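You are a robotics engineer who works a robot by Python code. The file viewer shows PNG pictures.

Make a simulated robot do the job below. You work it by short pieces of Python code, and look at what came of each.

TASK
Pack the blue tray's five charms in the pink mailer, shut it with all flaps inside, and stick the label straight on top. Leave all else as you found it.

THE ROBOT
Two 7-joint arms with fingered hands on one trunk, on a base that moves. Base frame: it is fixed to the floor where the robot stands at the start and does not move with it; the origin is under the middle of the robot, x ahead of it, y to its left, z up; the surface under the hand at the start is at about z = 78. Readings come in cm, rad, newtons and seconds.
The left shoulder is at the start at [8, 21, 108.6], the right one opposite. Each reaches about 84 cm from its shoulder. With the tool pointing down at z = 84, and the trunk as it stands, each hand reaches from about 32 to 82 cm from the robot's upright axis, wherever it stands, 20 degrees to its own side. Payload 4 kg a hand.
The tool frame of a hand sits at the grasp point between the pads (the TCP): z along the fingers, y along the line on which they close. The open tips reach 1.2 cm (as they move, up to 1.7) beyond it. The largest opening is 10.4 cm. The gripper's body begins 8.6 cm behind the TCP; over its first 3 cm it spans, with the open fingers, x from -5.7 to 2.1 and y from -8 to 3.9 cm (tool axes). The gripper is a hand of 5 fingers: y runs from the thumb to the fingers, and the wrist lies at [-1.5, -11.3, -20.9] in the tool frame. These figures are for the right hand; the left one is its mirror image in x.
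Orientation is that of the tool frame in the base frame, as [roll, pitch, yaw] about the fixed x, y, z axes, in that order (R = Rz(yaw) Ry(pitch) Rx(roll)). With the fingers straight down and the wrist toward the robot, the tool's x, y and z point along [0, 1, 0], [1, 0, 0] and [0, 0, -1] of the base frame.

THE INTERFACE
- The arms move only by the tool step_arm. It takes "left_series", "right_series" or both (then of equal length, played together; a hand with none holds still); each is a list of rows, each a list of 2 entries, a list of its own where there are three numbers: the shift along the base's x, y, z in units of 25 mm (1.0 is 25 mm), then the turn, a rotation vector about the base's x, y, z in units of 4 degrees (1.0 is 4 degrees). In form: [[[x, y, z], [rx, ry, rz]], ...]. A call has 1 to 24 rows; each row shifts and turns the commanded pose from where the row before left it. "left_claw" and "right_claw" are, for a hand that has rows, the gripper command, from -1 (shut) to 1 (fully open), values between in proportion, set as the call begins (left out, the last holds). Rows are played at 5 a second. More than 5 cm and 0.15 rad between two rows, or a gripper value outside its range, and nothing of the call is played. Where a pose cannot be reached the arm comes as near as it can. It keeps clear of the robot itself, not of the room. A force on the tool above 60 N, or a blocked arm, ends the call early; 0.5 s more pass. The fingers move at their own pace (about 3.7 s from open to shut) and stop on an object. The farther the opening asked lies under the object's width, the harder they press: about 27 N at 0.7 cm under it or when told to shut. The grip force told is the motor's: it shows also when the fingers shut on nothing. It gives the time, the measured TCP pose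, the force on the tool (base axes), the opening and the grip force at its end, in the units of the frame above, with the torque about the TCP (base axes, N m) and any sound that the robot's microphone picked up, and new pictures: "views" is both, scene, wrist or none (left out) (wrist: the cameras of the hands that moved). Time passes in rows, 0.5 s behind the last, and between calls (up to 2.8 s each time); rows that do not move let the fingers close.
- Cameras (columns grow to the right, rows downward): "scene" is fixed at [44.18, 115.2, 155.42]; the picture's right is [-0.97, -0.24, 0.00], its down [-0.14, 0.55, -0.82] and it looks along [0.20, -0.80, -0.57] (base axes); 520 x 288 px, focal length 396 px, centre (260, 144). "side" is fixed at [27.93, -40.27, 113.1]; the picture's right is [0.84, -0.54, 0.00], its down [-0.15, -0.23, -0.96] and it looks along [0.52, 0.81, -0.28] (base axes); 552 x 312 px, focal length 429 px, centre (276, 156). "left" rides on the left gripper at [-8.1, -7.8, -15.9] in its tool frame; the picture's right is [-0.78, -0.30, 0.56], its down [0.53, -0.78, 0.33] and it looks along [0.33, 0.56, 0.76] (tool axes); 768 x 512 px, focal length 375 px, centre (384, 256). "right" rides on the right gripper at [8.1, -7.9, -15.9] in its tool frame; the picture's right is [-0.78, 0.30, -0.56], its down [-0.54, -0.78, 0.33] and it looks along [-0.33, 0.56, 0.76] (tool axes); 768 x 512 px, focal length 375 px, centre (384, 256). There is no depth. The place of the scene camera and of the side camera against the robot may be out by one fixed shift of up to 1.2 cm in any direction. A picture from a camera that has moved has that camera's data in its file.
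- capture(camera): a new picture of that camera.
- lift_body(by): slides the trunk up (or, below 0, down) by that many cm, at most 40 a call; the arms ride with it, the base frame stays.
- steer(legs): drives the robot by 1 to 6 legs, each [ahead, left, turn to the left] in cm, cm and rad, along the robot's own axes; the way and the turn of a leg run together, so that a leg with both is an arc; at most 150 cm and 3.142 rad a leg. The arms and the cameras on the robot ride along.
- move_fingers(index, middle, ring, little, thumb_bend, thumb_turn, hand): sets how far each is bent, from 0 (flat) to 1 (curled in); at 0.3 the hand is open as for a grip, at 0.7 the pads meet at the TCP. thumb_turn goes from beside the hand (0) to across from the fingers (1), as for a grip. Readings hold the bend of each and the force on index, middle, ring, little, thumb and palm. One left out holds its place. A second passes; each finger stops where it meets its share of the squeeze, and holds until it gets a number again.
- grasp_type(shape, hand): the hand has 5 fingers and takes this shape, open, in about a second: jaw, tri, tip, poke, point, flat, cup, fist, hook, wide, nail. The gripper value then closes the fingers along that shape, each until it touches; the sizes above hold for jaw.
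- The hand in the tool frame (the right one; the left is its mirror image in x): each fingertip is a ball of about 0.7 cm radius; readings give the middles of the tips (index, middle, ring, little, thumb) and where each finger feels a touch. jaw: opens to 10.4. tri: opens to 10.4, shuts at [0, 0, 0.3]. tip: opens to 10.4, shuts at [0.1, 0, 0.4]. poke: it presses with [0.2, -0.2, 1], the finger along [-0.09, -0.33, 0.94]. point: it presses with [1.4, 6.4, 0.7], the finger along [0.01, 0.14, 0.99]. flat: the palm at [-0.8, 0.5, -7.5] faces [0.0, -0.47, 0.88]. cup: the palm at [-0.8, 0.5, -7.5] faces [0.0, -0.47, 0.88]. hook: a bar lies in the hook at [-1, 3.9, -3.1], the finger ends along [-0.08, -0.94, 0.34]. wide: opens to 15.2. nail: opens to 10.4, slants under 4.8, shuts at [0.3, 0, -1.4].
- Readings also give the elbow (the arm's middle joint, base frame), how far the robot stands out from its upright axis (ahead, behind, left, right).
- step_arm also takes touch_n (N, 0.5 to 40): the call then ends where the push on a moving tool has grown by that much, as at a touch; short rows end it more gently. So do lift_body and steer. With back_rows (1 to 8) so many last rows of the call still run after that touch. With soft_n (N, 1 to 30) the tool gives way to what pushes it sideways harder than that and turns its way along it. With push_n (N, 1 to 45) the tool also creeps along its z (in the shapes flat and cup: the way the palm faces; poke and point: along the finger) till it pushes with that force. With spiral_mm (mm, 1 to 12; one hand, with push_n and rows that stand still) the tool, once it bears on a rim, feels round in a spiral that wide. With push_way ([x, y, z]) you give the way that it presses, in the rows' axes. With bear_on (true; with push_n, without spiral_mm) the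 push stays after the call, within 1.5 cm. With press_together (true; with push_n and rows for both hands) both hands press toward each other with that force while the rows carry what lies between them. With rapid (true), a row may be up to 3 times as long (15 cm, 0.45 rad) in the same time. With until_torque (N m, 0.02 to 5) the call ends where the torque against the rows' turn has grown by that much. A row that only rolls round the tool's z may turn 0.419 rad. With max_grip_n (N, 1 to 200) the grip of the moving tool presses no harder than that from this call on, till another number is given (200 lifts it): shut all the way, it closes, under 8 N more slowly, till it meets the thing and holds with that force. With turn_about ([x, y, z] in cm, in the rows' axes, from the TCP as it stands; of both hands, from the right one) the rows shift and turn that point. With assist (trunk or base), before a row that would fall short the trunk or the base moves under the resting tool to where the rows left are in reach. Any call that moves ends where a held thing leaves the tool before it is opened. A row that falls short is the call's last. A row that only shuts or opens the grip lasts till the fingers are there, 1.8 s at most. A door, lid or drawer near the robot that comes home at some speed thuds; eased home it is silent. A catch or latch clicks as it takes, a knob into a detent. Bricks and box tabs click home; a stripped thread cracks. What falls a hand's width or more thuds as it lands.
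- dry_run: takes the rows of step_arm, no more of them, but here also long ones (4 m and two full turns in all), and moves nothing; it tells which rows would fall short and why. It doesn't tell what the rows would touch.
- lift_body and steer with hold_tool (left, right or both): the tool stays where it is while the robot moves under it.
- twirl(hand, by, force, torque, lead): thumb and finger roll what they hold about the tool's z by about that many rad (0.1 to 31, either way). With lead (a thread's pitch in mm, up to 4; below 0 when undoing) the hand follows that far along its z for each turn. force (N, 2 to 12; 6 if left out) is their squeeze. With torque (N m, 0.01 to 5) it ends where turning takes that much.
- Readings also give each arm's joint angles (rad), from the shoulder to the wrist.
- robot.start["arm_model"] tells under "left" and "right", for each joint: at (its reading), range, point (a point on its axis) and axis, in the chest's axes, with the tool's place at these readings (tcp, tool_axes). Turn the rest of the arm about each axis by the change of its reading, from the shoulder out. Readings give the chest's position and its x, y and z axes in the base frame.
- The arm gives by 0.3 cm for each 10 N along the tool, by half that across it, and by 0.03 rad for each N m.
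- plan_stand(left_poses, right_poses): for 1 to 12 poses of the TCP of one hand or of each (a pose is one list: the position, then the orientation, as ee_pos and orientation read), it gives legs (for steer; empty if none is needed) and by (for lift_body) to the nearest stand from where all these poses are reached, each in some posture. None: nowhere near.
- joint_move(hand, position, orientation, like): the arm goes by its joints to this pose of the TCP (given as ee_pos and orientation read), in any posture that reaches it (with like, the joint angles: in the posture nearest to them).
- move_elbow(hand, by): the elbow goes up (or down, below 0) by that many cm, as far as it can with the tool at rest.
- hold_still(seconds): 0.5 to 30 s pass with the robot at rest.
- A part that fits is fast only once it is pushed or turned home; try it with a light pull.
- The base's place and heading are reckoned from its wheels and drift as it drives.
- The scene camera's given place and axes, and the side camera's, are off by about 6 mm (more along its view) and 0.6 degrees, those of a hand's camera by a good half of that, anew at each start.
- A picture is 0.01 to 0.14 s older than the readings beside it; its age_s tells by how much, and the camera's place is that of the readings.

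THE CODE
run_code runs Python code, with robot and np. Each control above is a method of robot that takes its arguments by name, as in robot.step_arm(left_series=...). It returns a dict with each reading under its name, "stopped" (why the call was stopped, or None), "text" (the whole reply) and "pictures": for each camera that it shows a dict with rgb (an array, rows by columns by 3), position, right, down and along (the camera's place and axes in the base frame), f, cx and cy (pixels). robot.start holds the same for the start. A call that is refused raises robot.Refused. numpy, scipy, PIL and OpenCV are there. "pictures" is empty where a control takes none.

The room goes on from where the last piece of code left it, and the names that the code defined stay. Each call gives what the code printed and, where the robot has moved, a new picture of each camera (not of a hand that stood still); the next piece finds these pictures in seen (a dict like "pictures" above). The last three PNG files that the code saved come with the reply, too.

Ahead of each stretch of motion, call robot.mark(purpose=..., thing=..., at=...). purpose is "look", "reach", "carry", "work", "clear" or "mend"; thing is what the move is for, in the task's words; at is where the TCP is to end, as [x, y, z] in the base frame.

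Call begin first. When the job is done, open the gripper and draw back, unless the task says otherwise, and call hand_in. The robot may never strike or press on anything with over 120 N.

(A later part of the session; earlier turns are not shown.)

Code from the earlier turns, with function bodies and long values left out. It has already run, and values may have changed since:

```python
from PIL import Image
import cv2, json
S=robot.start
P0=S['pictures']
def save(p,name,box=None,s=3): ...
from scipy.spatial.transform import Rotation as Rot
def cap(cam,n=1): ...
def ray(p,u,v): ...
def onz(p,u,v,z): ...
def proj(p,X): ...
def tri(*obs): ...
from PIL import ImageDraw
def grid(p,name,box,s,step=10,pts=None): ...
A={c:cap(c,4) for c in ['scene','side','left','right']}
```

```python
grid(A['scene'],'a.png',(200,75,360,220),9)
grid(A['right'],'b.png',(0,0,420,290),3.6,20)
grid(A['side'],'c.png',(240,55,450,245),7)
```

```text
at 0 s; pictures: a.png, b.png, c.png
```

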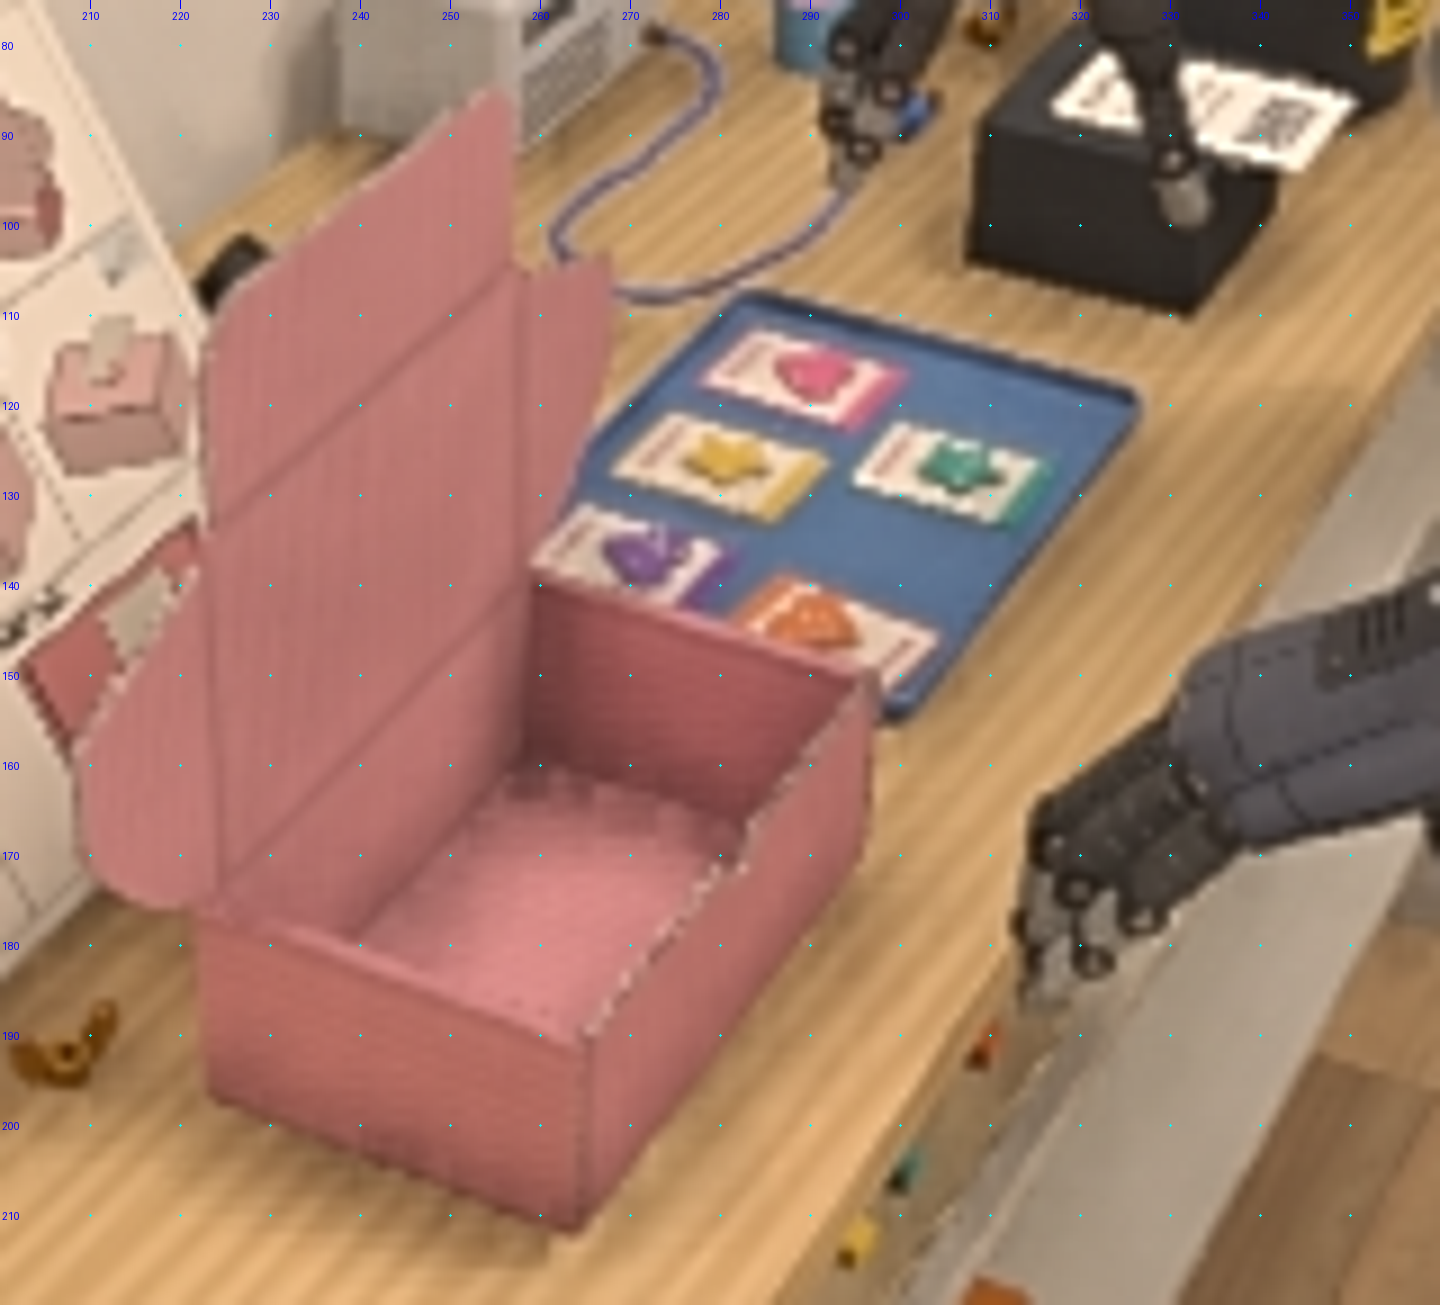

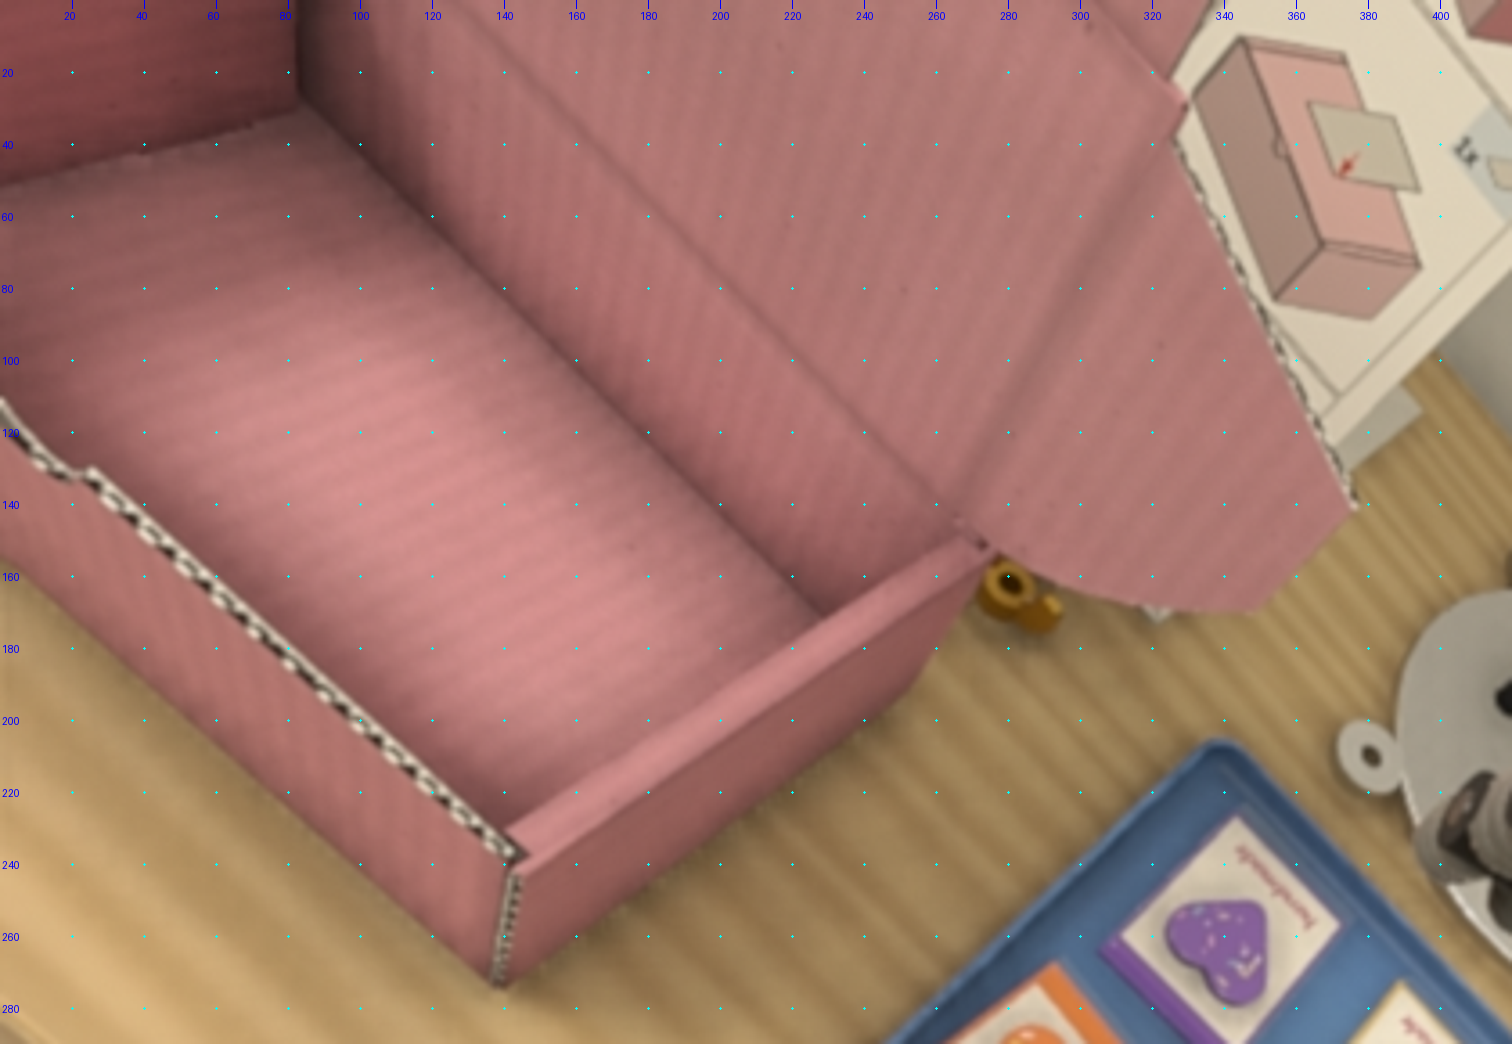

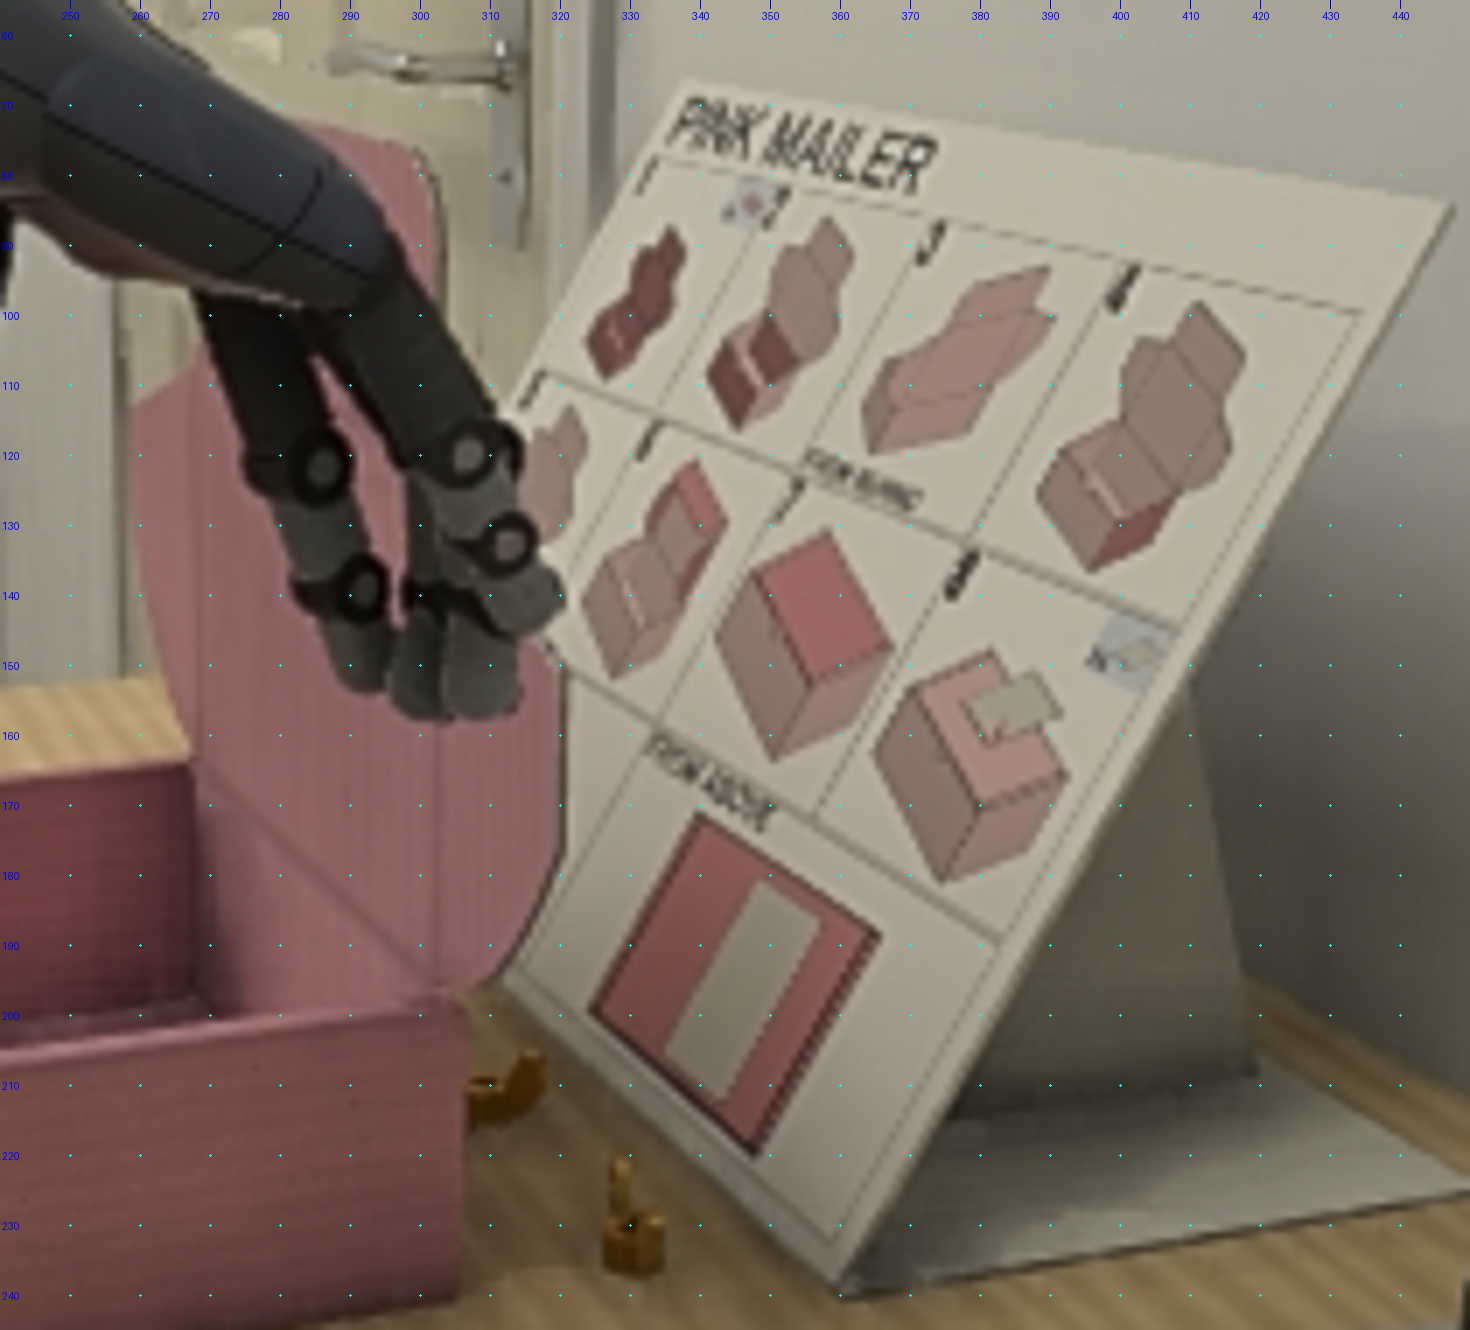

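```python
OBS={
'FRT':dict(right=(144.5,242),left=(642.5,12),side=(227.5,208.5),scene=(297,149.5)),
'FRB':dict(right=(138.5,274.5),left=(645,87),side=(229.5,253),scene=(296,169)),
'FLT':dict(left=(383,154),side=(205.5,168.5),scene=(264.5,191.5)),
'FLB':dict(left=(421.5,191),side=(207.5,205),scene=(264,212.5)),
'BRT':dict(right=(275.5,154),side=(306.3,198.5),scene=(259,138)),
'BRB':dict(right=(252,193),side=(305.7,240.5)),
'BLT':dict(left=(371.5,61),side=(267,163.5),scene=(222,176)),
'BLin':dict(left=(412,103),right=(83,28),side=(268,197)),
'notchR':dict(left=(505,86),right=(25,131),side=(215.5,187),scene=(283,167)),
'lidR':dict(right=(330,29),scene=(259,105)),
'wingR1':dict(right=(376.5,141),scene=(267.7,103)),
'wingR2':dict(right=(348.5,170),side=(320.5,177)),
'wingL1':dict(left=(268,26),scene=(208,160),side=(258.5,113)),
'wingL2':dict(left=(299,56),scene=(209.5,171),side=(259,130)),
'or1':dict(right=(235,311),side=(260.5,271)),
'or2':dict(right=(273,355.5),side=(267,292),scene=(304.5,145)),
'or3':dict(right=(325.5,306),side=(318.3,286),scene=(287.5,139)),
'or4':dict(right=(293,266.5),side=(308,265.7)),
'pu1':dict(right=(305,263.5),side=(318,266.3)),
'pu2':dict(right=(340,299),side=(333.5,286.7),scene=(282.5,136.5)),
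'pu3':dict(right=(373.5,257),side=(378.7,276.7),scene=(264.7,131)),
'pu4':dict(right=(343.3,225.5),side=(360.5,259)),
'ye1':dict(right=(355.7,314),side=(341.3,295.7),scene=(285.5,133)),
'ye2':dict(right=(388.3,347.7),scene=(292.3,126)),
'ye3':dict(right=(417.7,303),side=(412,308.7),scene=(274.3,120.7)),
'ye4':dict(right=(389,271.7),side=(389.5,285.7),scene=(267.7,127.5)),
'gr1':dict(right=(338.5,405.5),scene=(312,133.7)),
'gr4':dict(right=(375.3,348),scene=(294.5,128.5)),
'pk1':dict(right=(404,361),scene=(294.5,123)),
'pk4':dict(right=(432,316.5),scene=(277.5,117.7)),
'lug':dict(right=(380.7,209.8),side=(401,257.5)),
'nut':dict(right=(280.5,161.5),side=(330,230)),
'boardBL':dict(left=(309,119),scene=(159,222.5)),
'boardTL':dict(side=(337.5,66),scene=(96.7,125.3)),
'boardTR':dict(side=(447.5,84),scene=(199,65)),
}
for k,o in OBS.items():
    print(k,*tri(*[(A[c],*uv) for c,uv in o.items()]))
from scipy.optimize import least_squares
def adj(p,x):
    q=dict(p);R=Rot.from_rotvec(x[3:]).as_matrix()
    q['position']=p['position']+x[:3]
    for a in('right','down','along'): q[a]=R@p[a]
    return q
cams=['scene','side','left','right'];keys=list(OBS)
def res(x):
    r=[];C={}
    for i,c in enumerate(cams):
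        xx=x[6*i:6*i+6];C[c]=adj(A[c],xx);s=(0.8,0.01) if i<2 else (0.3,0.006)
        r+=list(xx[:3]/s[0])+list(xx[3:]/s[1])
    for j,k in enumerate(keys):
        X=x[24+3*j:27+3*j]
        for c,uv in OBS[k].items(): r+=list((proj(C[c],X)-uv)/0.7)
    return np.array(r)
x0=np.concatenate([np.zeros(24)]+[tri(*[(A[c],*uv) for c,uv in OBS[k].items()])[0] for k in keys])
sol=least_squares(res,x0,loss='soft_l1')
CX={c:sol.x[6*i:6*i+6] for i,c in enumerate(cams)}
print({c:v.round(3) for c,v in CX.items()},sol.cost)
PT={k:sol.x[24+3*j:27+3*j] for j,k in enumerate(keys)}
B={c:adj(A[c],CX[c]) for c in cams}
for k in keys: print(k,PT[k].round(2),[ (proj(B[c],PT[k])-uv).round(1).tolist() for c,uv in OBS[k].items()])
```

```text
FRT [56.2  16.67 85.6 ] [0.41, 0.66, 0.86, 1.13]
FRB [56.21 16.62 77.85] [0.37, 0.6, 0.75, 1.0]
FLT [61.74 38.08 85.6 ] [0.76, 0.76, 0.63]
FLB [61.81 38.02 77.68] [0.68, 0.67, 0.61]
BRT [69.47 13.64 85.55] [0.83, 0.73, 0.64]
BRB [68.33 12.76 79.02] [0.18, 0.18]
BLT [74.7  34.69 85.65] [0.82, 0.71, 0.66]
BLin [73.22 33.11 79.  ] [0.22, 0.19, 0.09]
notchR [58.73 26.23 85.63] [0.75, 0.38, 1.06, 1.06]
lidR [70.05 14.29 97.89] [0.55, 0.55]
wingR1 [68.86  7.08 94.48] [0.17, 0.17]
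wingR2 [66.76  7.48 92.26] [0.09, 0.09]
wingL1 [76.04 40.52 95.4 ] [0.82, 0.64, 0.77]
wingL2 [75.96 40.32 91.51] [0.83, 0.57, 0.81]
or1 [56.57  8.08 79.32] [0.18, 0.18]
or2 [55.48  3.59 78.27] [0.9, 0.7, 1.01]
or3 [62.29  0.96 78.18] [0.9, 0.62, 0.78]
or4 [63.35  5.44 79.39] [0.21, 0.21]
pu1 [64.44  4.47 79.39] [0.15, 0.15]
pu2 [64.14 -0.25 78.07] [0.98, 0.66, 0.88]
pu3 [71.21 -2.02 78.22] [0.96, 0.61, 0.78]
pu4 [71.31  2.59 79.43] [0.17, 0.17]
ye1 [63.51 -2.6  78.19] [1.0, 0.64, 0.91]
ye2 [ 62.96 -10.36  75.81] [0.18, 0.18]
ye3 [69.22 -9.84 78.29] [1.08, 0.58, 0.93]
ye4 [70.67 -4.6  78.28] [1.02, 0.61, 0.85]
gr1 [54.66 -6.66 75.92] [0.51, 0.51]
gr4 [61.87 -8.48 76.08] [0.1, 0.1]
pk1 [ 62.64 -13.31  75.42] [0.16, 0.16]
pk4 [ 69.94 -15.33  75.76] [0.11, 0.11]
lug [76.53 -0.82 79.71] [0.15, 0.15]
nut [73.22 12.25 79.93] [0.19, 0.19]
boardBL [88.98 48.55 77.22] [0.03, 0.03]
boardTL [102.34  45.99 104.66] [0.15, 0.15]
boardTR [ 91.8    5.5  104.47] [0.29, 0.29]
{'scene': array([-0.297, -0.122,  0.265, -0.008,  0.004, -0.007]), 'side': array([ 0.147, -0.267, -0.355, -0.002, -0.004, -0.001]), 'left': array([ 0.019, -0.022,  0.202, -0.   , -0.001,  0.002]), 'right': array([-0.   ,  0.077, -0.185, -0.001,  0.001, -0.002])} 17.262566856404025
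FRT [55.8  16.22 86.01] [[-0.0, -0.0], [-0.0, -0.1], [0.1, 0.1], [0.4, 0.2]]
FRB [55.87 16.21 78.27] [[0.2, 0.1], [0.0, 0.1], [-0.2, -0.5], [-0.3, 0.6]]
FLT [61.26 37.31 85.92] [[-0.1, -0.1], [-0.5, 0.4], [-0.3, -0.1]]
FLB [61.39 37.31 78.06] [[0.3, -0.1], [-0.3, -0.4], [-0.6, 0.3]]
BRT [68.69 12.8  86.09] [[0.0, -0.1], [-0.1, 0.2], [0.1, -0.2]]
BRB [68.76 12.72 78.41] [[-0.0, 0.0], [0.1, -0.0]]
BLT [74.16 33.91 86.14] [[0.2, 0.5], [0.5, -1.3], [-0.0, -0.5]]
BLin [73.64 33.22 78.6 ] [[-0.0, 0.3], [0.4, -0.1], [-0.8, -0.3]]
notchR [58.38 25.58 85.96] [[0.0, -0.2], [-0.3, -0.0], [1.4, 1.3], [0.3, -0.3]]
lidR [68.62 13.95 99.23] [[-0.1, 0.1], [-0.4, -1.9]]
wingR1 [67.22  7.38 95.86] [[0.1, -0.0], [0.2, 0.3]]
wingR2 [67.16  7.4  91.74] [[0.1, -0.1], [-0.1, 0.1]]
wingL1 [75.47 39.68 95.69] [[-0.1, 0.2], [0.1, -0.8], [0.2, 0.2]]
wingL2 [75.38 39.53 91.65] [[-0.3, -0.4], [0.2, 0.4], [-0.2, 1.4]]
or1 [56.84  8.   78.73] [[0.1, -0.1], [-0.2, 0.1]]
or2 [54.87  2.96 78.72] [[0.2, -0.1], [-0.2, -0.0], [0.5, 0.8]]
or3 [61.74  0.31 78.75] [[-0.3, 0.4], [0.3, -0.2], [-0.8, -0.1]]
or4 [63.7   5.32 78.82] [[-0.1, 0.1], [0.2, -0.1]]
pu1 [64.78  4.34 78.82] [[0.1, -0.1], [-0.2, 0.1]]
pu2 [63.42 -0.91 78.67] [[0.0, -0.1], [-0.0, 0.0], [0.2, 0.0]]
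pu3 [70.42 -2.67 78.85] [[-0.0, 0.1], [0.0, -0.0], [-0.1, -0.1]]
pu4 [71.71  2.42 78.89] [[-0.0, 0.0], [0.1, -0.1]]
ye1 [62.79 -3.25 78.79] [[0.0, -0.1], [-0.0, 0.0], [0.1, 0.0]]
ye2 [61.26 -8.42 78.88] [[0.0, -0.0], [0.0, 0.0]]
ye3 [ 68.36 -10.43  78.96] [[-0.0, -0.1], [0.0, 0.1], [0.3, -0.1]]
ye4 [69.86 -5.24 78.95] [[-0.0, -0.1], [-0.1, 0.1], [-0.0, -0.3]]
gr1 [53.42 -5.1  78.78] [[0.0, -0.1], [0.3, 0.1]]
gr4 [60.35 -6.75 79.09] [[-0.1, 0.1], [-0.5, -0.3]]
pk1 [ 60.89 -11.    78.73] [[-0.0, 0.0], [-0.0, -0.0]]
pk4 [ 67.86 -13.06  78.91] [[-0.1, 0.1], [-0.2, -0.2]]
lug [76.94 -1.02 79.2 ] [[0.0, -0.0], [-0.0, 0.0]]
nut [73.71 12.2  79.34] [[-0.1, 0.1], [0.2, -0.2]]
boardBL [87.49 48.12 78.4 ] [[-0.0, -0.2], [0.2, 0.4]]
boardTL [101.79  44.52 104.65] [[0.1, -0.2], [0.1, 0.2]]
boardTR [ 90.75   4.06 104.72] [[0.1, -0.2], [0.1, 0.4]]
at 0 s; pictures: none, as the robot has not moved
```

```python
ya=np.radians(-14.65)
U=np.array([np.cos(ya),np.sin(ya),0]);V=np.array([-np.sin(ya),np.cos(ya),0]);K=np.array([0,0,1.])
C0=(PT['FRT']+PT['FLT']+PT['BRT']+PT['BLT'])/4; C0[2]=0
def bx(u,v,z): return C0+u*U+v*V+z*K
def tob(X): d=np.array(X)-C0; return np.stack([d@U,d@V,d@K],-1)
print(C0)
for k in keys: print(k,tob(PT[k]).round(2),end='; ')
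def rect(p,O,ex,ey,xr,yr,s,name=None,step=1,lab=2):
    xs=np.arange(xr[0],xr[1],np.sign(xr[1]-xr[0])/s);ys=np.arange(yr[0],yr[1],np.sign(yr[1]-yr[0])/s)
    X=O+xs[None,:,None]*ex+ys[:,None,None]*ey
    uv=proj(p,X)-0.5
    im=cv2.remap(p['rgb'],uv[...,0].astype(np.float32),uv[...,1].astype(np.float32),cv2.INTER_CUBIC)
    im=Image.fromarray(im);d=ImageDraw.Draw(im)
    if step:
      for x in range(int(np.ceil(min(xr))),int(max(xr))+1):
        px=abs(x-xr[0])*s
        if x%lab==0:d.text((px-5,2),str(x),fill=(0,0,255))
        for y in range(int(np.ceil(min(yr))),int(max(yr))+1):
            py=abs(y-yr[0])*s
            if x%step==0 and y%step==0:d.ellipse([px-1,py-1,px+1,py+1],fill=(0,255,255) if (x%lab==0 and y%lab==0) else (0,120,0))
      for y in range(int(np.ceil(min(yr))),int(max(yr))+1):
        if y%lab==0:d.text((2,abs(y-yr[0])*s-5),str(y),fill=(0,0,255))
    if name: im.save(name)
    return im
def hcat(ims,name):
    W=sum(i.width for i in ims);H=max(i.height for i in ims);o=Image.new('RGB',(W,H));x=0
    for i in ims:o.paste(i,(x,0));x+=i.width
    o.save(name)
def vcat(ims,name):
    W=max(i.width for i in ims);H=sum(i.height for i in ims);o=Image.new('RGB',(W,H));x=0
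    for i in ims:o.paste(i,(0,x));x+=i.height
    o.save(name)
vcat([rect(B[c],bx(0,0,78.8),V,U,(-12,-50),(16,-8),28) for c in('right','scene')],'a.png')
vcat([rect(B['scene'],bx(6.55,0,0),V,K,(20,-20),(110,84),28),rect(B['right'],bx(6.55,0,0),V,K,(20,-20),(102,84),28)],'b.png')
ex=PT['boardTR']-PT['boardTL'];W=np.linalg.norm(ex);ex/=W;ey=PT['boardBL']-PT['boardTL'];H=np.linalg.norm(ey);ey/=H
vcat([rect(B[c],PT['boardTL'],ex,ey,(0,W),(0,H),24,step=0) for c in('side','scene')],'c.png')
```

```text
[64.9790055  25.06033051  0.        ]
FRT [ -6.64 -10.87  86.01]; FRB [ -6.57 -10.87  78.27]; FLT [-6.7  10.91 85.92]; FLB [-6.56 10.94 78.06]; BRT [  6.7  -10.92  86.09]; BRB [  6.78 -10.98  78.41]; BLT [ 6.64 10.88 86.14]; BLin [ 6.32 10.09 78.6 ]; notchR [-6.52 -1.17 85.96]; lidR [ 6.33 -9.83 99.23]; wingR1 [  6.64 -16.54  95.86]; wingR2 [  6.58 -16.54  91.74]; wingL1 [ 6.45 16.79 95.69]; wingL2 [ 6.41 16.63 91.65]; or1 [ -3.56 -18.56  78.73]; or2 [ -4.19 -23.93  78.72]; or3 [  3.13 -24.77  78.75]; or4 [  3.76 -19.43  78.82]; pu1 [  5.04 -20.1   78.82]; pu2 [  5.06 -25.52  78.67]; pu3 [ 12.28 -25.45  78.85]; pu4 [ 12.23 -20.2   78.89]; ye1 [  5.04 -27.94  78.79]; ye2 [  4.87 -33.33  78.88]; ye3 [ 12.25 -33.49  78.96]; ye4 [ 12.38 -28.08  78.95]; gr1 [ -3.55 -32.1   78.78]; gr4 [  3.57 -31.95  79.09]; pk1 [  5.16 -35.92  78.73]; pk4 [ 12.43 -36.15  78.91]; lug [ 18.17 -22.21  79.2 ]; nut [ 11.7  -10.24  79.34]; boardBL [15.95 28.   78.4 ]; boardTL [ 30.69  28.14 104.65]; boardTR [ 30.24 -13.8  104.72];
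at 0 s; pictures: a.png, b.png, c.png
```

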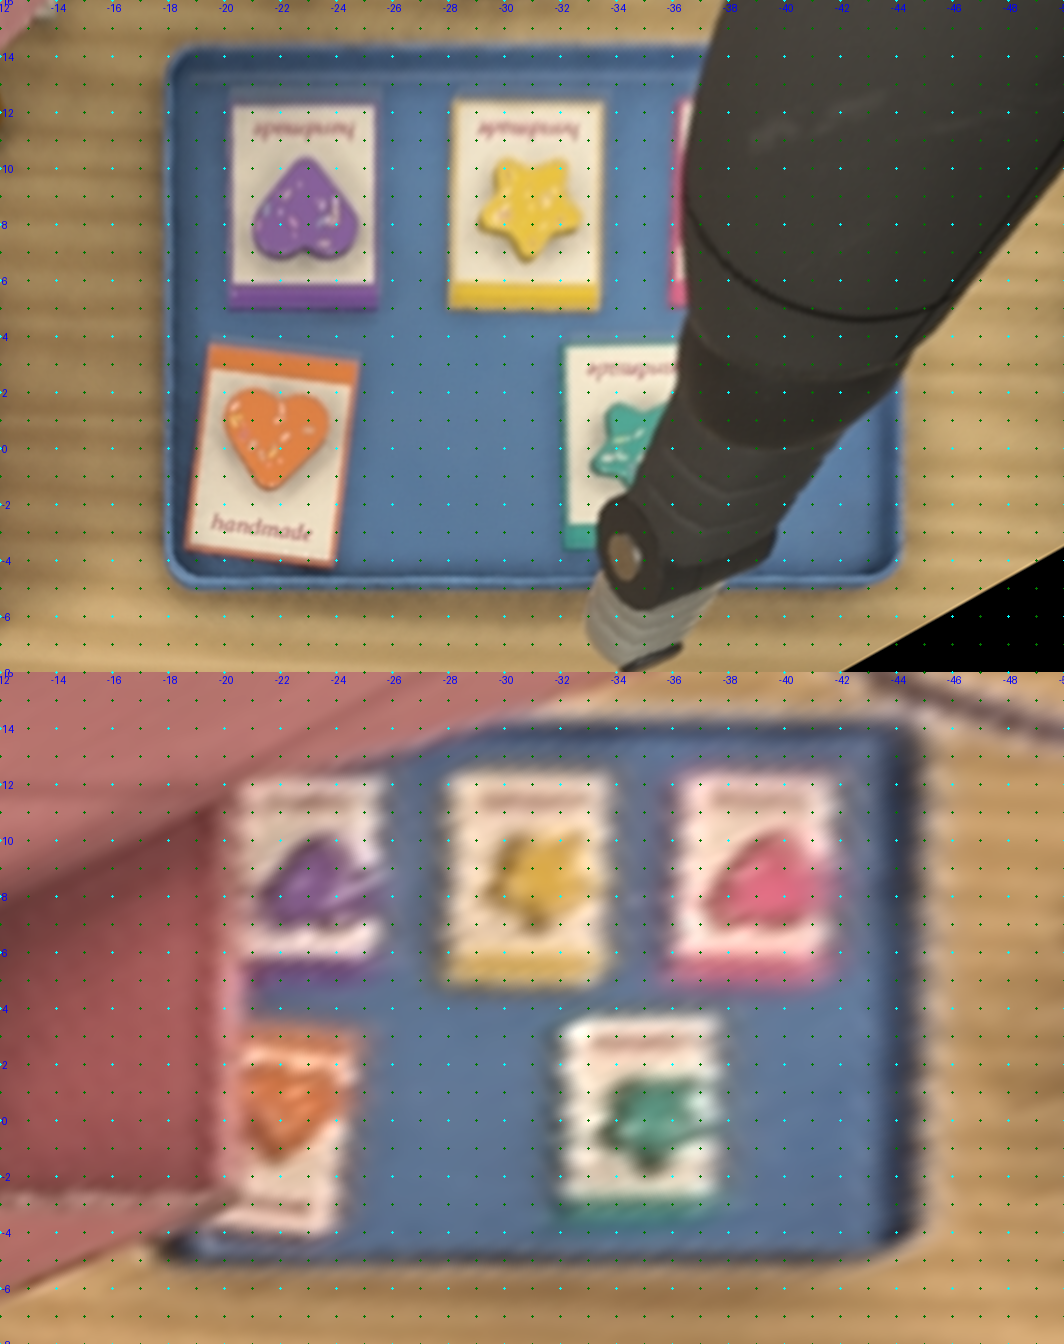

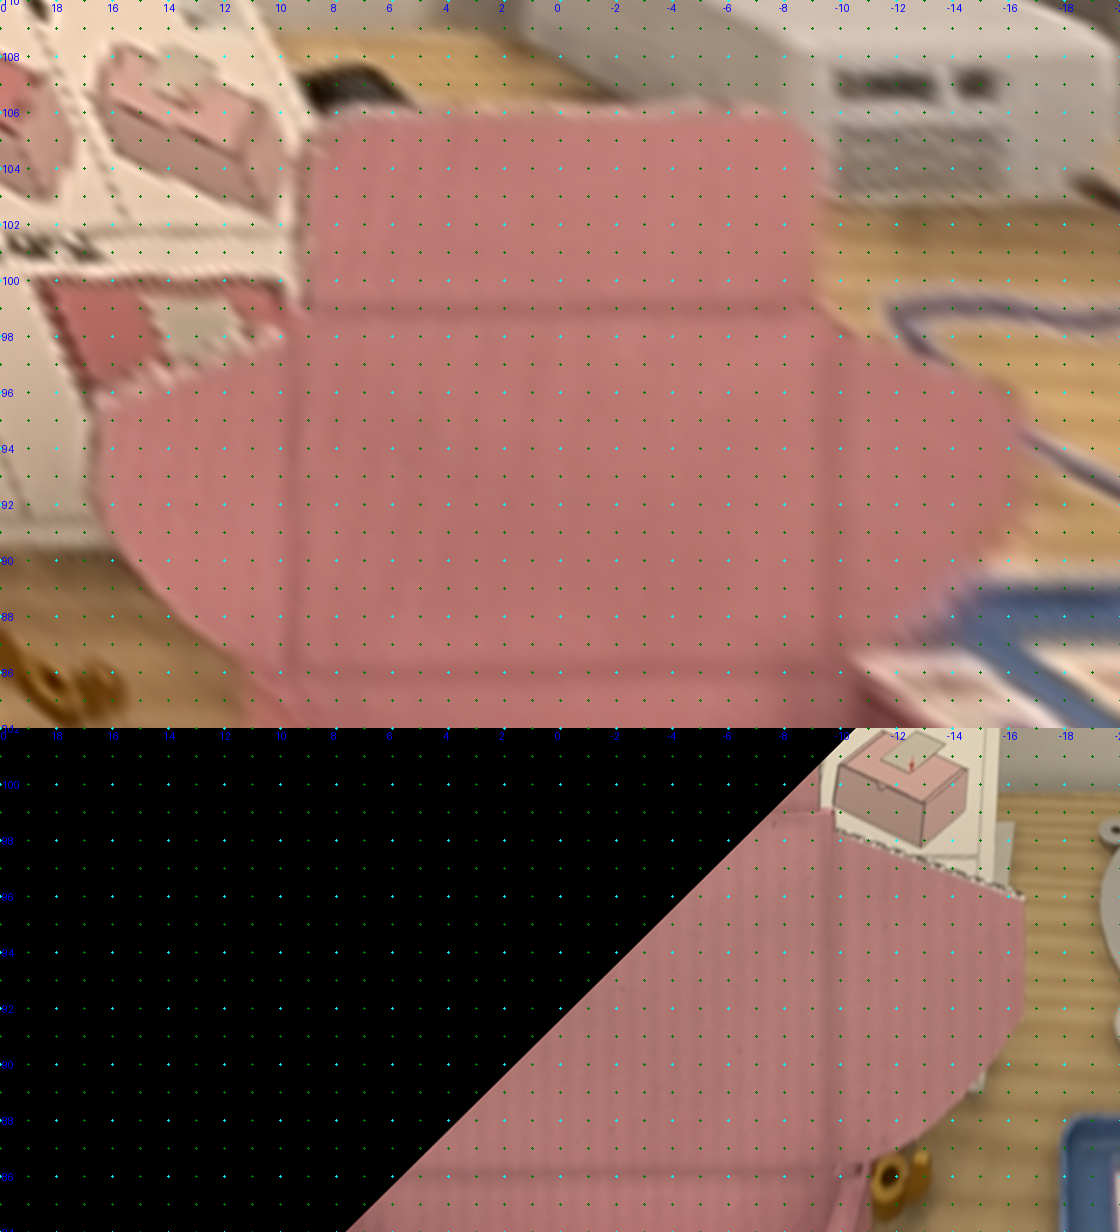

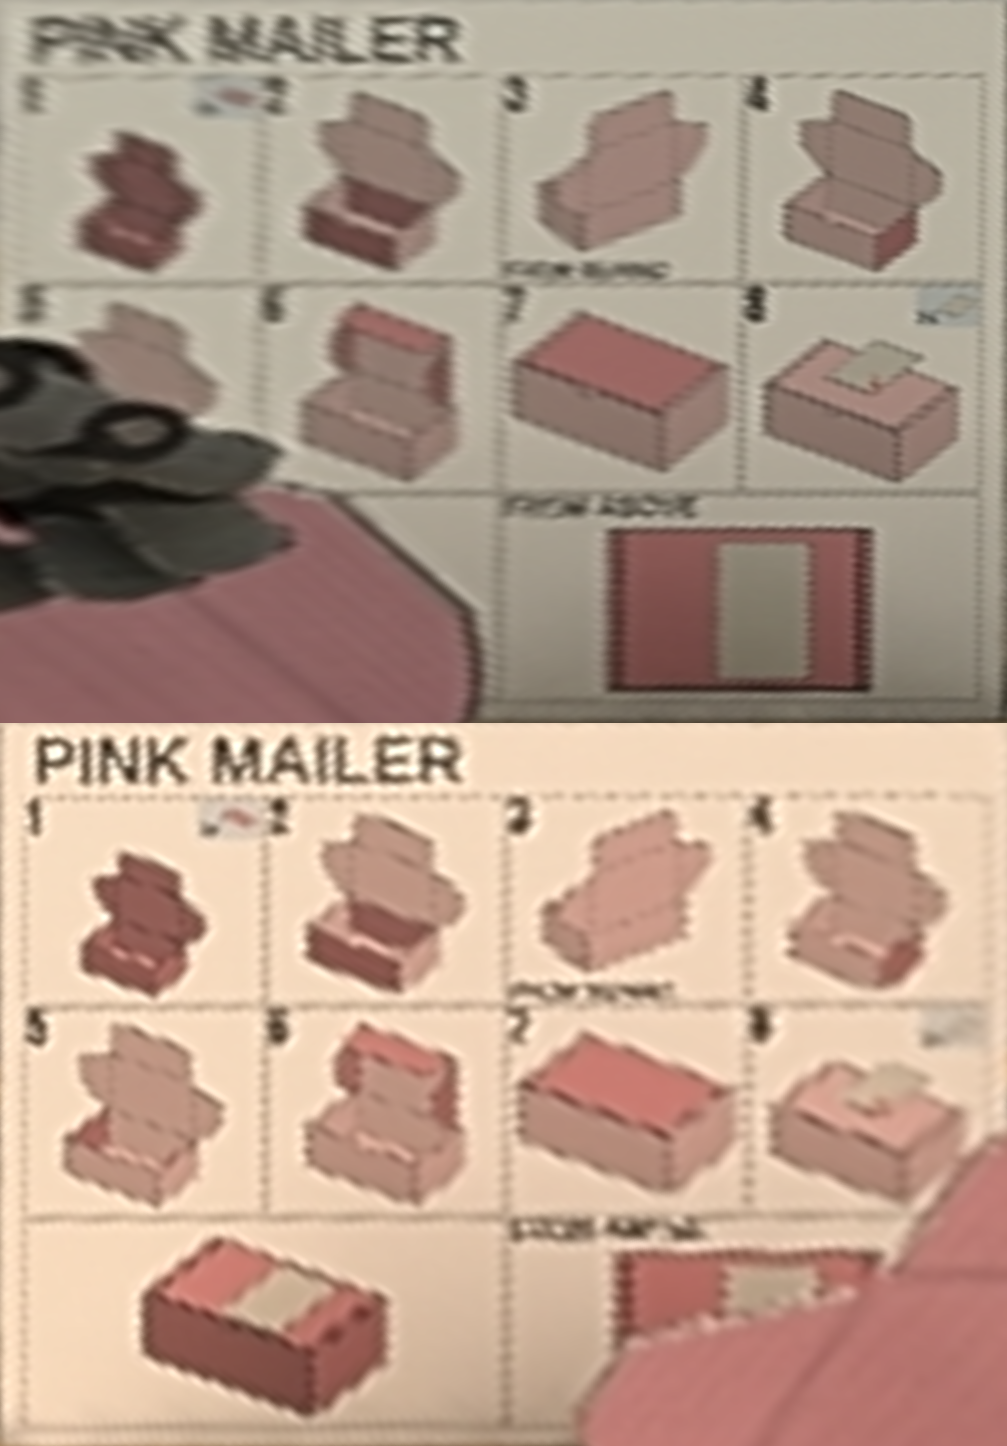

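```python
from scipy.interpolate import PchipInterpolator, CubicSpline
from scipy.spatial.transform import Slerp
LAST=dict(robot.start)
def upd(r):
    for k,v in r.items():
        if k!='pictures': LAST[k]=v
    return r
def pose(h): return np.array(LAST[h+'_ee_pos'],float),Rot.from_euler('xyz',LAST[h+'_orientation'])
def frame(y,z):
    z=np.array(z,float);z/=np.linalg.norm(z);y=np.array(y,float);y-=z*(y@z);y/=np.linalg.norm(y)
    return Rot.from_matrix(np.stack([np.cross(y,z),y,z],1))
def rz(deg): return Rot.from_rotvec(K*np.radians(deg))
def rax(a,deg): return Rot.from_rotvec(np.array(a)/np.linalg.norm(a)*np.radians(deg))
def curve(wps,n=None,speed=2.6,ease=True):
    P=np.array([w[0] for w in wps]);R=Rot.concatenate([w[1] for w in wps])
    seg=[max(np.linalg.norm(P[i+1]-P[i]),(R[i+1]*R[i].inv()).magnitude()*28,1e-3) for i in range(len(P)-1)]
    s=np.r_[0,np.cumsum(seg)]
    if n is None:n=int(np.clip(np.ceil(s[-1]/speed)+1,2,24))
    t=np.linspace(0,1,n+1)
    if ease:t=0.35*t+0.65*(3*t**2-2*t**3)
    ss=np.clip(t*s[-1],0,s[-1])
    return list(zip(PchipInterpolator(s,P)(ss),Slerp(s,R)(ss)))
def torows(tr):
    return [[((b[0]-a[0])/2.5).tolist(),(np.degrees((b[1]*a[1].inv()).as_rotvec())/4).tolist()] for a,b in zip(tr[:-1],tr[1:])]
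def tips(h):
    p,R=pose(h);return p+R.apply(np.array(LAST[h+'_fingertips']))
def rep(h):
    p,R=pose(h)
    F=np.array(LAST[h+'_wrist_force'])
    print(h,'t',LAST['t'],'stop',LAST['stopped'],'| uvz',tob(p).round(2),'F(uvz)',np.round([F@U,F@V,F[2]],1),'gap',LAST[h+'_finger_gap'],'grip',LAST[h+'_finger_force'],'ff',LAST[h+'_finger forces'])
    print('   tips',tob(tips(h)).round(2).tolist(),'q',np.round(LAST[h+'_joint angles'],2).tolist(),'elbow',LAST[h+'_elbow'])
    ex=[l for l in LAST['text'].split('\n') if not any(l.startswith(k) for k in robot.start.keys() if len(k)>1) and not l.startswith('t:')]
    if ex: print('   ',ex)
def go(h,wps,n=None,speed=2.6,claw=None,dry=False,ease=True,**kw):
    rows=torows(curve([pose(h)]+wps,n,speed,ease))
    a={h+'_series':rows}
    if dry: return print(robot.dry_run(**a)['text'])
    if claw is not None:a[h+'_claw']=claw
    r=upd(robot.step_arm(**a,**kw));rep(h);return r
def dry(h,wps):
    print(robot.dry_run(**{h+'_series':torows([pose(h)]+wps)})['text'])
def cl(gap): return gap/10.4*2-1
Z0=[[0,0,0],[0,0,0]]
Rg=frame(V,-K)
CH={'purple':(8.65,-22.8,0),'yellow':(8.65,-30.7,-1.2),'pink':(8.7,-38.75,-2),'green':(0.05,-34.75,0.5),'orange':(-0.22,-21.67,-6.7)}
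w=[]
for k,(u,v,a) in CH.items(): w+=[(bx(u,v,86),Rg),(bx(u,v,80),Rg),(bx(-1,-18,92),Rg)]
w+=[(bx(-1,3,92),Rg),(bx(-1,3,80),Rg),(bx(-1,-3,80),Rg)]
dry('right',w)
AM=robot.start['arm_model']
def fk(h,q,chest=None):
    m=AM[h];c=np.array(LAST['chest position'] if chest is None else chest);Ax=np.array(LAST['chest axes']).T
    R=np.eye(3);t=np.zeros(3);pts=[]
    for i in range(7):
        p=np.array(m['point'][i]);pts.append(R@p+t)
        Ri=Rot.from_rotvec(np.array(m['axis'][i])*(q[i]-m['at'][i])).as_matrix()
        t=R@(p-Ri@p)+t;R=R@Ri
    return c+Ax@(R@np.array(m['tcp'])+t),Rot.from_matrix(Ax@R@np.array(m['tool_axes']).T),c+np.array(pts)@Ax.T
print(fk('right',LAST['right_joint angles']))
```

```text
right hand would fall short: row 16, 17, 18 (row 16: joint 4 at its end (1 is at the shoulder); short by 9.9 cm and 0.0 rad; no clear posture reaches the last pose from here; it does with the base 10.0 cm ahead and 0.0 to the left; it does with the tool turned by [0.262, -0.454, 0.0] rad about the base axes; with assist the robot looks for a place from which the rows are in reach)
right fingertips at the last pose, as now bent (base frame): [[64.1, 28.1, 79.8], [65.8, 27.8, 79.7], [67.4, 27.4, 80.1], [68.8, 26.8, 82.0], [61.8, 16.6, 79.9]]
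(array([53.33317674,  3.20772646, 98.37950077]), Rotation.from_matrix(array([[ 1.46395210e-03,  9.99998886e-01,  2.89863270e-04],
                            [ 9.99998700e-01, -1.46375590e-03, -6.75937624e-04],
                            [-6.75512582e-04,  2.90852434e-04, -9.99999730e-01]])), array([[  8.0575    , -20.9802    , 115.560349  ],
       [  8.05000011, -20.9799961 , 108.56031   ],
       [ 16.01136415, -18.67934926, 105.03449897],
       [ 34.13643999, -14.36421268,  95.15749738],
       [ 35.48766737,  -9.47605806, 103.5420135 ],
       [ 41.97772155,   1.74549254, 119.29511022],
       [ 46.18703782,   1.73508564, 113.70943078]]))
at 0 s; pictures: scene, side
```

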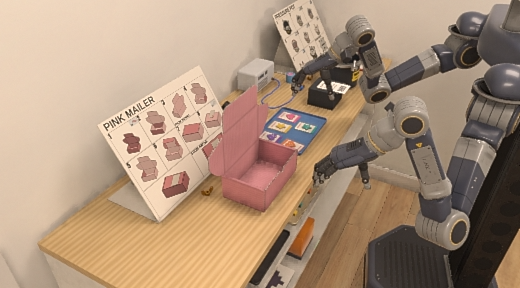

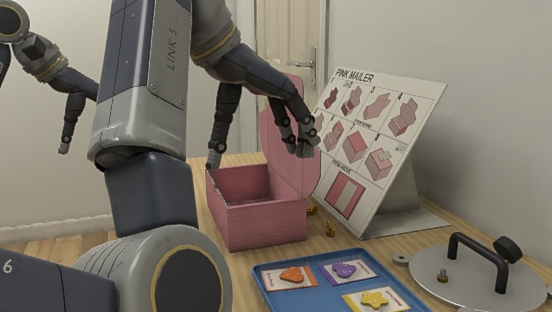

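```python
for z in (85,86,87):
    print('label',z,[tob(onz(B['scene'],*uv,z)).round(1).tolist() for uv in [(316.5,87),(322,80.5),(351,86),(344,94)]],tob(onz(B['right'],551,472,z)).round(1),'block',tob(onz(B['right'],494,436,z)).round(1),tob(onz(B['right'],543,438,z)).round(1),tob(onz(B['scene'],308.5,88.5,z)).round(1))
print('block base',[tob(onz(B['scene'],*uv,78.2)).round(1).tolist() for uv in [(307,104.3),(332,110.5),(342,98)]])
print('edge',[tob(onz(B['left'],*uv,78.2)).round(1).tolist() for uv in [(680,143),(480,217)]])
for z in (20,25,30):print('base',[onz(B['scene'],*uv,z).round(1).tolist() for uv in [(368,244),(365,283),(397,226)]])
def fk0(h,q):
    m=AM[h];R=np.eye(3);t=np.zeros(3);pts=[]
    for i in range(7):
        p=np.array(m['point'][i]);pts.append(R@p+t)
        Ri=Rot.from_rotvec(np.array(m['axis'][i])*(q[i]-m['at'][i])).as_matrix()
        t=R@(p-Ri@p)+t;R=R@Ri
    return R@np.array(m['tcp'])+t,R@np.array(m['tool_axes']).T,np.array(pts)
def ik(h,p,R,chest,head,q0=None):
    Rb=Rot.from_rotvec([0,0,head]);pl=Rb.inv().apply(p-chest);Rl=(Rb.inv()*R).as_matrix()
    rg=np.array(AM[h]['range']);mid=rg.mean(1);hw=(rg[:,1]-rg[:,0])/2
    def f(q):
        a,b,_=fk0(h,q);return np.r_[(a-pl),30*Rot.from_matrix(b@Rl.T).as_rotvec(),0.3*((q-mid)/hw)**3]
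    s=least_squares(f,np.clip(AM[h]['at'] if q0 is None else q0,rg[:,0]+.02,rg[:,1]-.02),bounds=(rg[:,0],rg[:,1]),max_nfev=60)
    return s.x,np.linalg.norm(s.fun[:6]),chest+Rb.apply(fk0(h,s.x)[2])
tests=[('right','pink',bx(8.7,-38.7,80),Rg),('right','hover',bx(-1,-18,92),Rg),('right','box',bx(-1,3,80),Rg),('right','boxhi',bx(-1,3,92),Rg),
('right','wing',bx(9,-21,92),Rg),('left','wing',bx(9,21,92),frame(-V,-K)),('left','tuck',bx(3,2,105),frame(U,-K)),('right','tuck',bx(3,-2,105),frame(U,-K)),('left','press',bx(-5,2,87),frame(U-V,-K)),
('right','label',bx(-8,-60,86),frame(K,U)),('right','lab2',bx(-5,-2,88),frame(K,U-0.25*K))]
for st in [(-49,-12,108.55),(-49,-12,118.5),(-50,-16,116)]:
    print(st)
    for h,n,p,R in tests:
        q,e,pts=ik(h,p,R,bx(*st),ya);print('  ',h,n,q.round(2),round(e,2),tob(pts[3]).round(0))
```

```text
label 85 [[4.9, -56.0, 85.0], [5.1, -62.8, 85.0], [-7.0, -63.6, 85.0], [-6.8, -55.5, 85.0]] [  4.7 -55.   85. ] block [  2.8 -45.8  85. ] [  7.2 -52.6  85. ] [  7.2 -53.2  85. ]
label 86 [[4.2, -54.0, 86.0], [4.5, -60.7, 86.0], [-7.5, -61.6, 86.0], [-7.3, -53.5, 86.0]] [  4.  -53.7  86. ] block [  2.2 -44.8  86. ] [  6.4 -51.4  86. ] [  6.5 -51.3  86. ]
label 87 [[3.5, -52.1, 87.0], [3.8, -58.7, 87.0], [-8.0, -59.5, 87.0], [-7.8, -51.6, 87.0]] [  3.3 -52.5  87. ] block [  1.5 -43.9  87. ] [  5.6 -50.2  87. ] [  5.8 -49.4  87. ]
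block base [[7.0, -52.6, 78.2], [-3.6, -52.6, 78.2], [-3.7, -64.8, 78.2]]
edge [[-12.9, -11.0, 78.2], [-12.6, 5.3, 78.2]]
base [[24.9, -13.1, 20.0], [25.7, 8.0, 20.0], [11.9, -27.5, 20.0]]
base [[25.6, -8.4, 25.0], [26.4, 12.0, 25.0], [13.1, -22.3, 25.0]]
base [[26.3, -3.6, 30.0], [27.0, 15.9, 30.0], [14.3, -17.0, 30.0]]
(-49, -12, 108.55)
   right pink [ 0.66  1.3  -1.25  0.72  1.8  -1.56 -1.56] 0.0 [-20. -52. 100.]
   right hover [ 0.59  1.42 -1.23  1.45  1.81 -1.4  -0.73] 0.0 [-18. -51. 103.]
   right box [-0.03  1.15 -1.16  1.09  1.38 -1.17 -0.62] 0.0 [-14. -34.  96.]
   right boxhi [-0.04  1.39 -1.09  1.12  1.49 -1.34 -0.5 ] 0.0 [-12. -34. 102.]
   right wing [ 0.41  1.46 -1.16  0.92  1.8  -1.52 -1.06] 0.0 [-15. -47. 105.]
   left wing [ 0.67  1.56 -1.23  0.52  1.92 -1.8  -1.62] 0.01 [-19.  29. 108.]
   left tuck [ 0.69  1.8  -1.13  1.66  1.3  -1.63  0.95] 0.0 [-20.  29. 115.]
   right tuck [-0.12  1.83 -1.29  1.18  1.08 -1.73  1.2 ] 0.0 [-12. -32. 116.]
   left press [ 1.04  1.24 -1.38  1.99  1.28 -1.23  0.09] 0.0 [-29.  34.  99.]
   right label [ 0.81  0.11  0.4   1.27 -0.9   1.4   1.19] 0.0 [-40. -34.  79.]
   right lab2 [-0.4   0.22 -0.91  1.47 -1.8  -1.31  1.64] 0.0 [-36. -32.  79.]
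(-49, -12, 118.5)
   right pink [ 0.55  1.12 -1.05  0.52  1.55 -1.51 -1.75] 0.0 [-20. -49. 104.]
   right hover [ 0.62  1.2  -1.34  1.45  1.64 -1.29 -0.85] 0.01 [-20. -51. 107.]
   right box [-0.1   0.94 -1.05  0.94  1.23 -1.07 -0.81] 0.0 [-18. -32. 100.]
   right boxhi [-0.03  1.2  -1.17  1.11  1.4  -1.19 -0.59] 0.0 [-14. -34. 107.]
   right wing [ 0.41  1.27 -1.2   0.91  1.69 -1.4  -1.17] 0.0 [-16. -46. 109.]
   left wing [ 0.66  1.38 -1.22  0.5   1.81 -1.68 -1.73] 0.01 [-19.  28. 112.]
   left tuck [ 0.73  1.62 -1.33  1.8   1.11 -1.47  1.05] 0.0 [-20.  30. 120.]
   right tuck [-0.07  1.64 -1.39  1.32  0.96 -1.63  1.32] 0.01 [-11. -33. 120.]
   left press [ 1.11  0.73 -1.41  1.92  0.91 -1.29 -0.19] 0.0 [-34.  28.  96.]
   right label [ 1.05  0.21  0.16  0.8  -0.88  1.64  0.91] 0.0 [-39. -37.  89.]
   right lab2 [-0.57  0.21 -0.76  1.11 -1.89 -1.43  1.96] 0.0 [-36. -32.  89.]
(-50, -16, 116)
   right pink [ 0.53  1.16 -1.15  0.6   1.65 -1.47 -1.62] 0.0 [-20. -52. 103.]
   right hover [ 0.48  1.23 -1.27  1.39  1.62 -1.32 -0.77] 0.01 [-18. -52. 106.]
   right box [-0.25  1.03 -0.97  0.8   1.24 -1.08 -0.8 ] 0.0 [-17. -32. 100.]
   right boxhi [-0.18  1.27 -1.09  0.94  1.39 -1.22 -0.61] 0.0 [-14. -34. 106.]
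   right wing [ 0.29  1.32 -1.14  0.85  1.67 -1.41 -1.11] 0.0 [-15. -47. 108.]
   left wing [ 0.54  1.47 -0.97  0.15  1.56 -1.81 -1.92] 0.04 [-18.  22. 112.]
   left tuck [ 0.82  1.63 -1.26  1.75  1.18 -1.47  0.9 ] 0.0 [-23.  28. 117.]
   right tuck [-0.24  1.61 -1.24  1.11  0.83 -1.69  1.21] 0.01 [-13. -32. 117.]
   left press [ 1.16  0.84 -1.35  1.89  1.07 -1.32 -0.26] 0.01 [-35.  26.  96.]
   right label [ 0.77  0.07  0.34  1.06 -0.82  1.5   0.93] 0.0 [-42. -37.  86.]
   right lab2 [-0.76  0.33 -0.62  1.05 -1.83 -1.43  1.89] 0.0 [-35. -32.  87.]
at 0 s; pictures: none, as the robot has not moved
```

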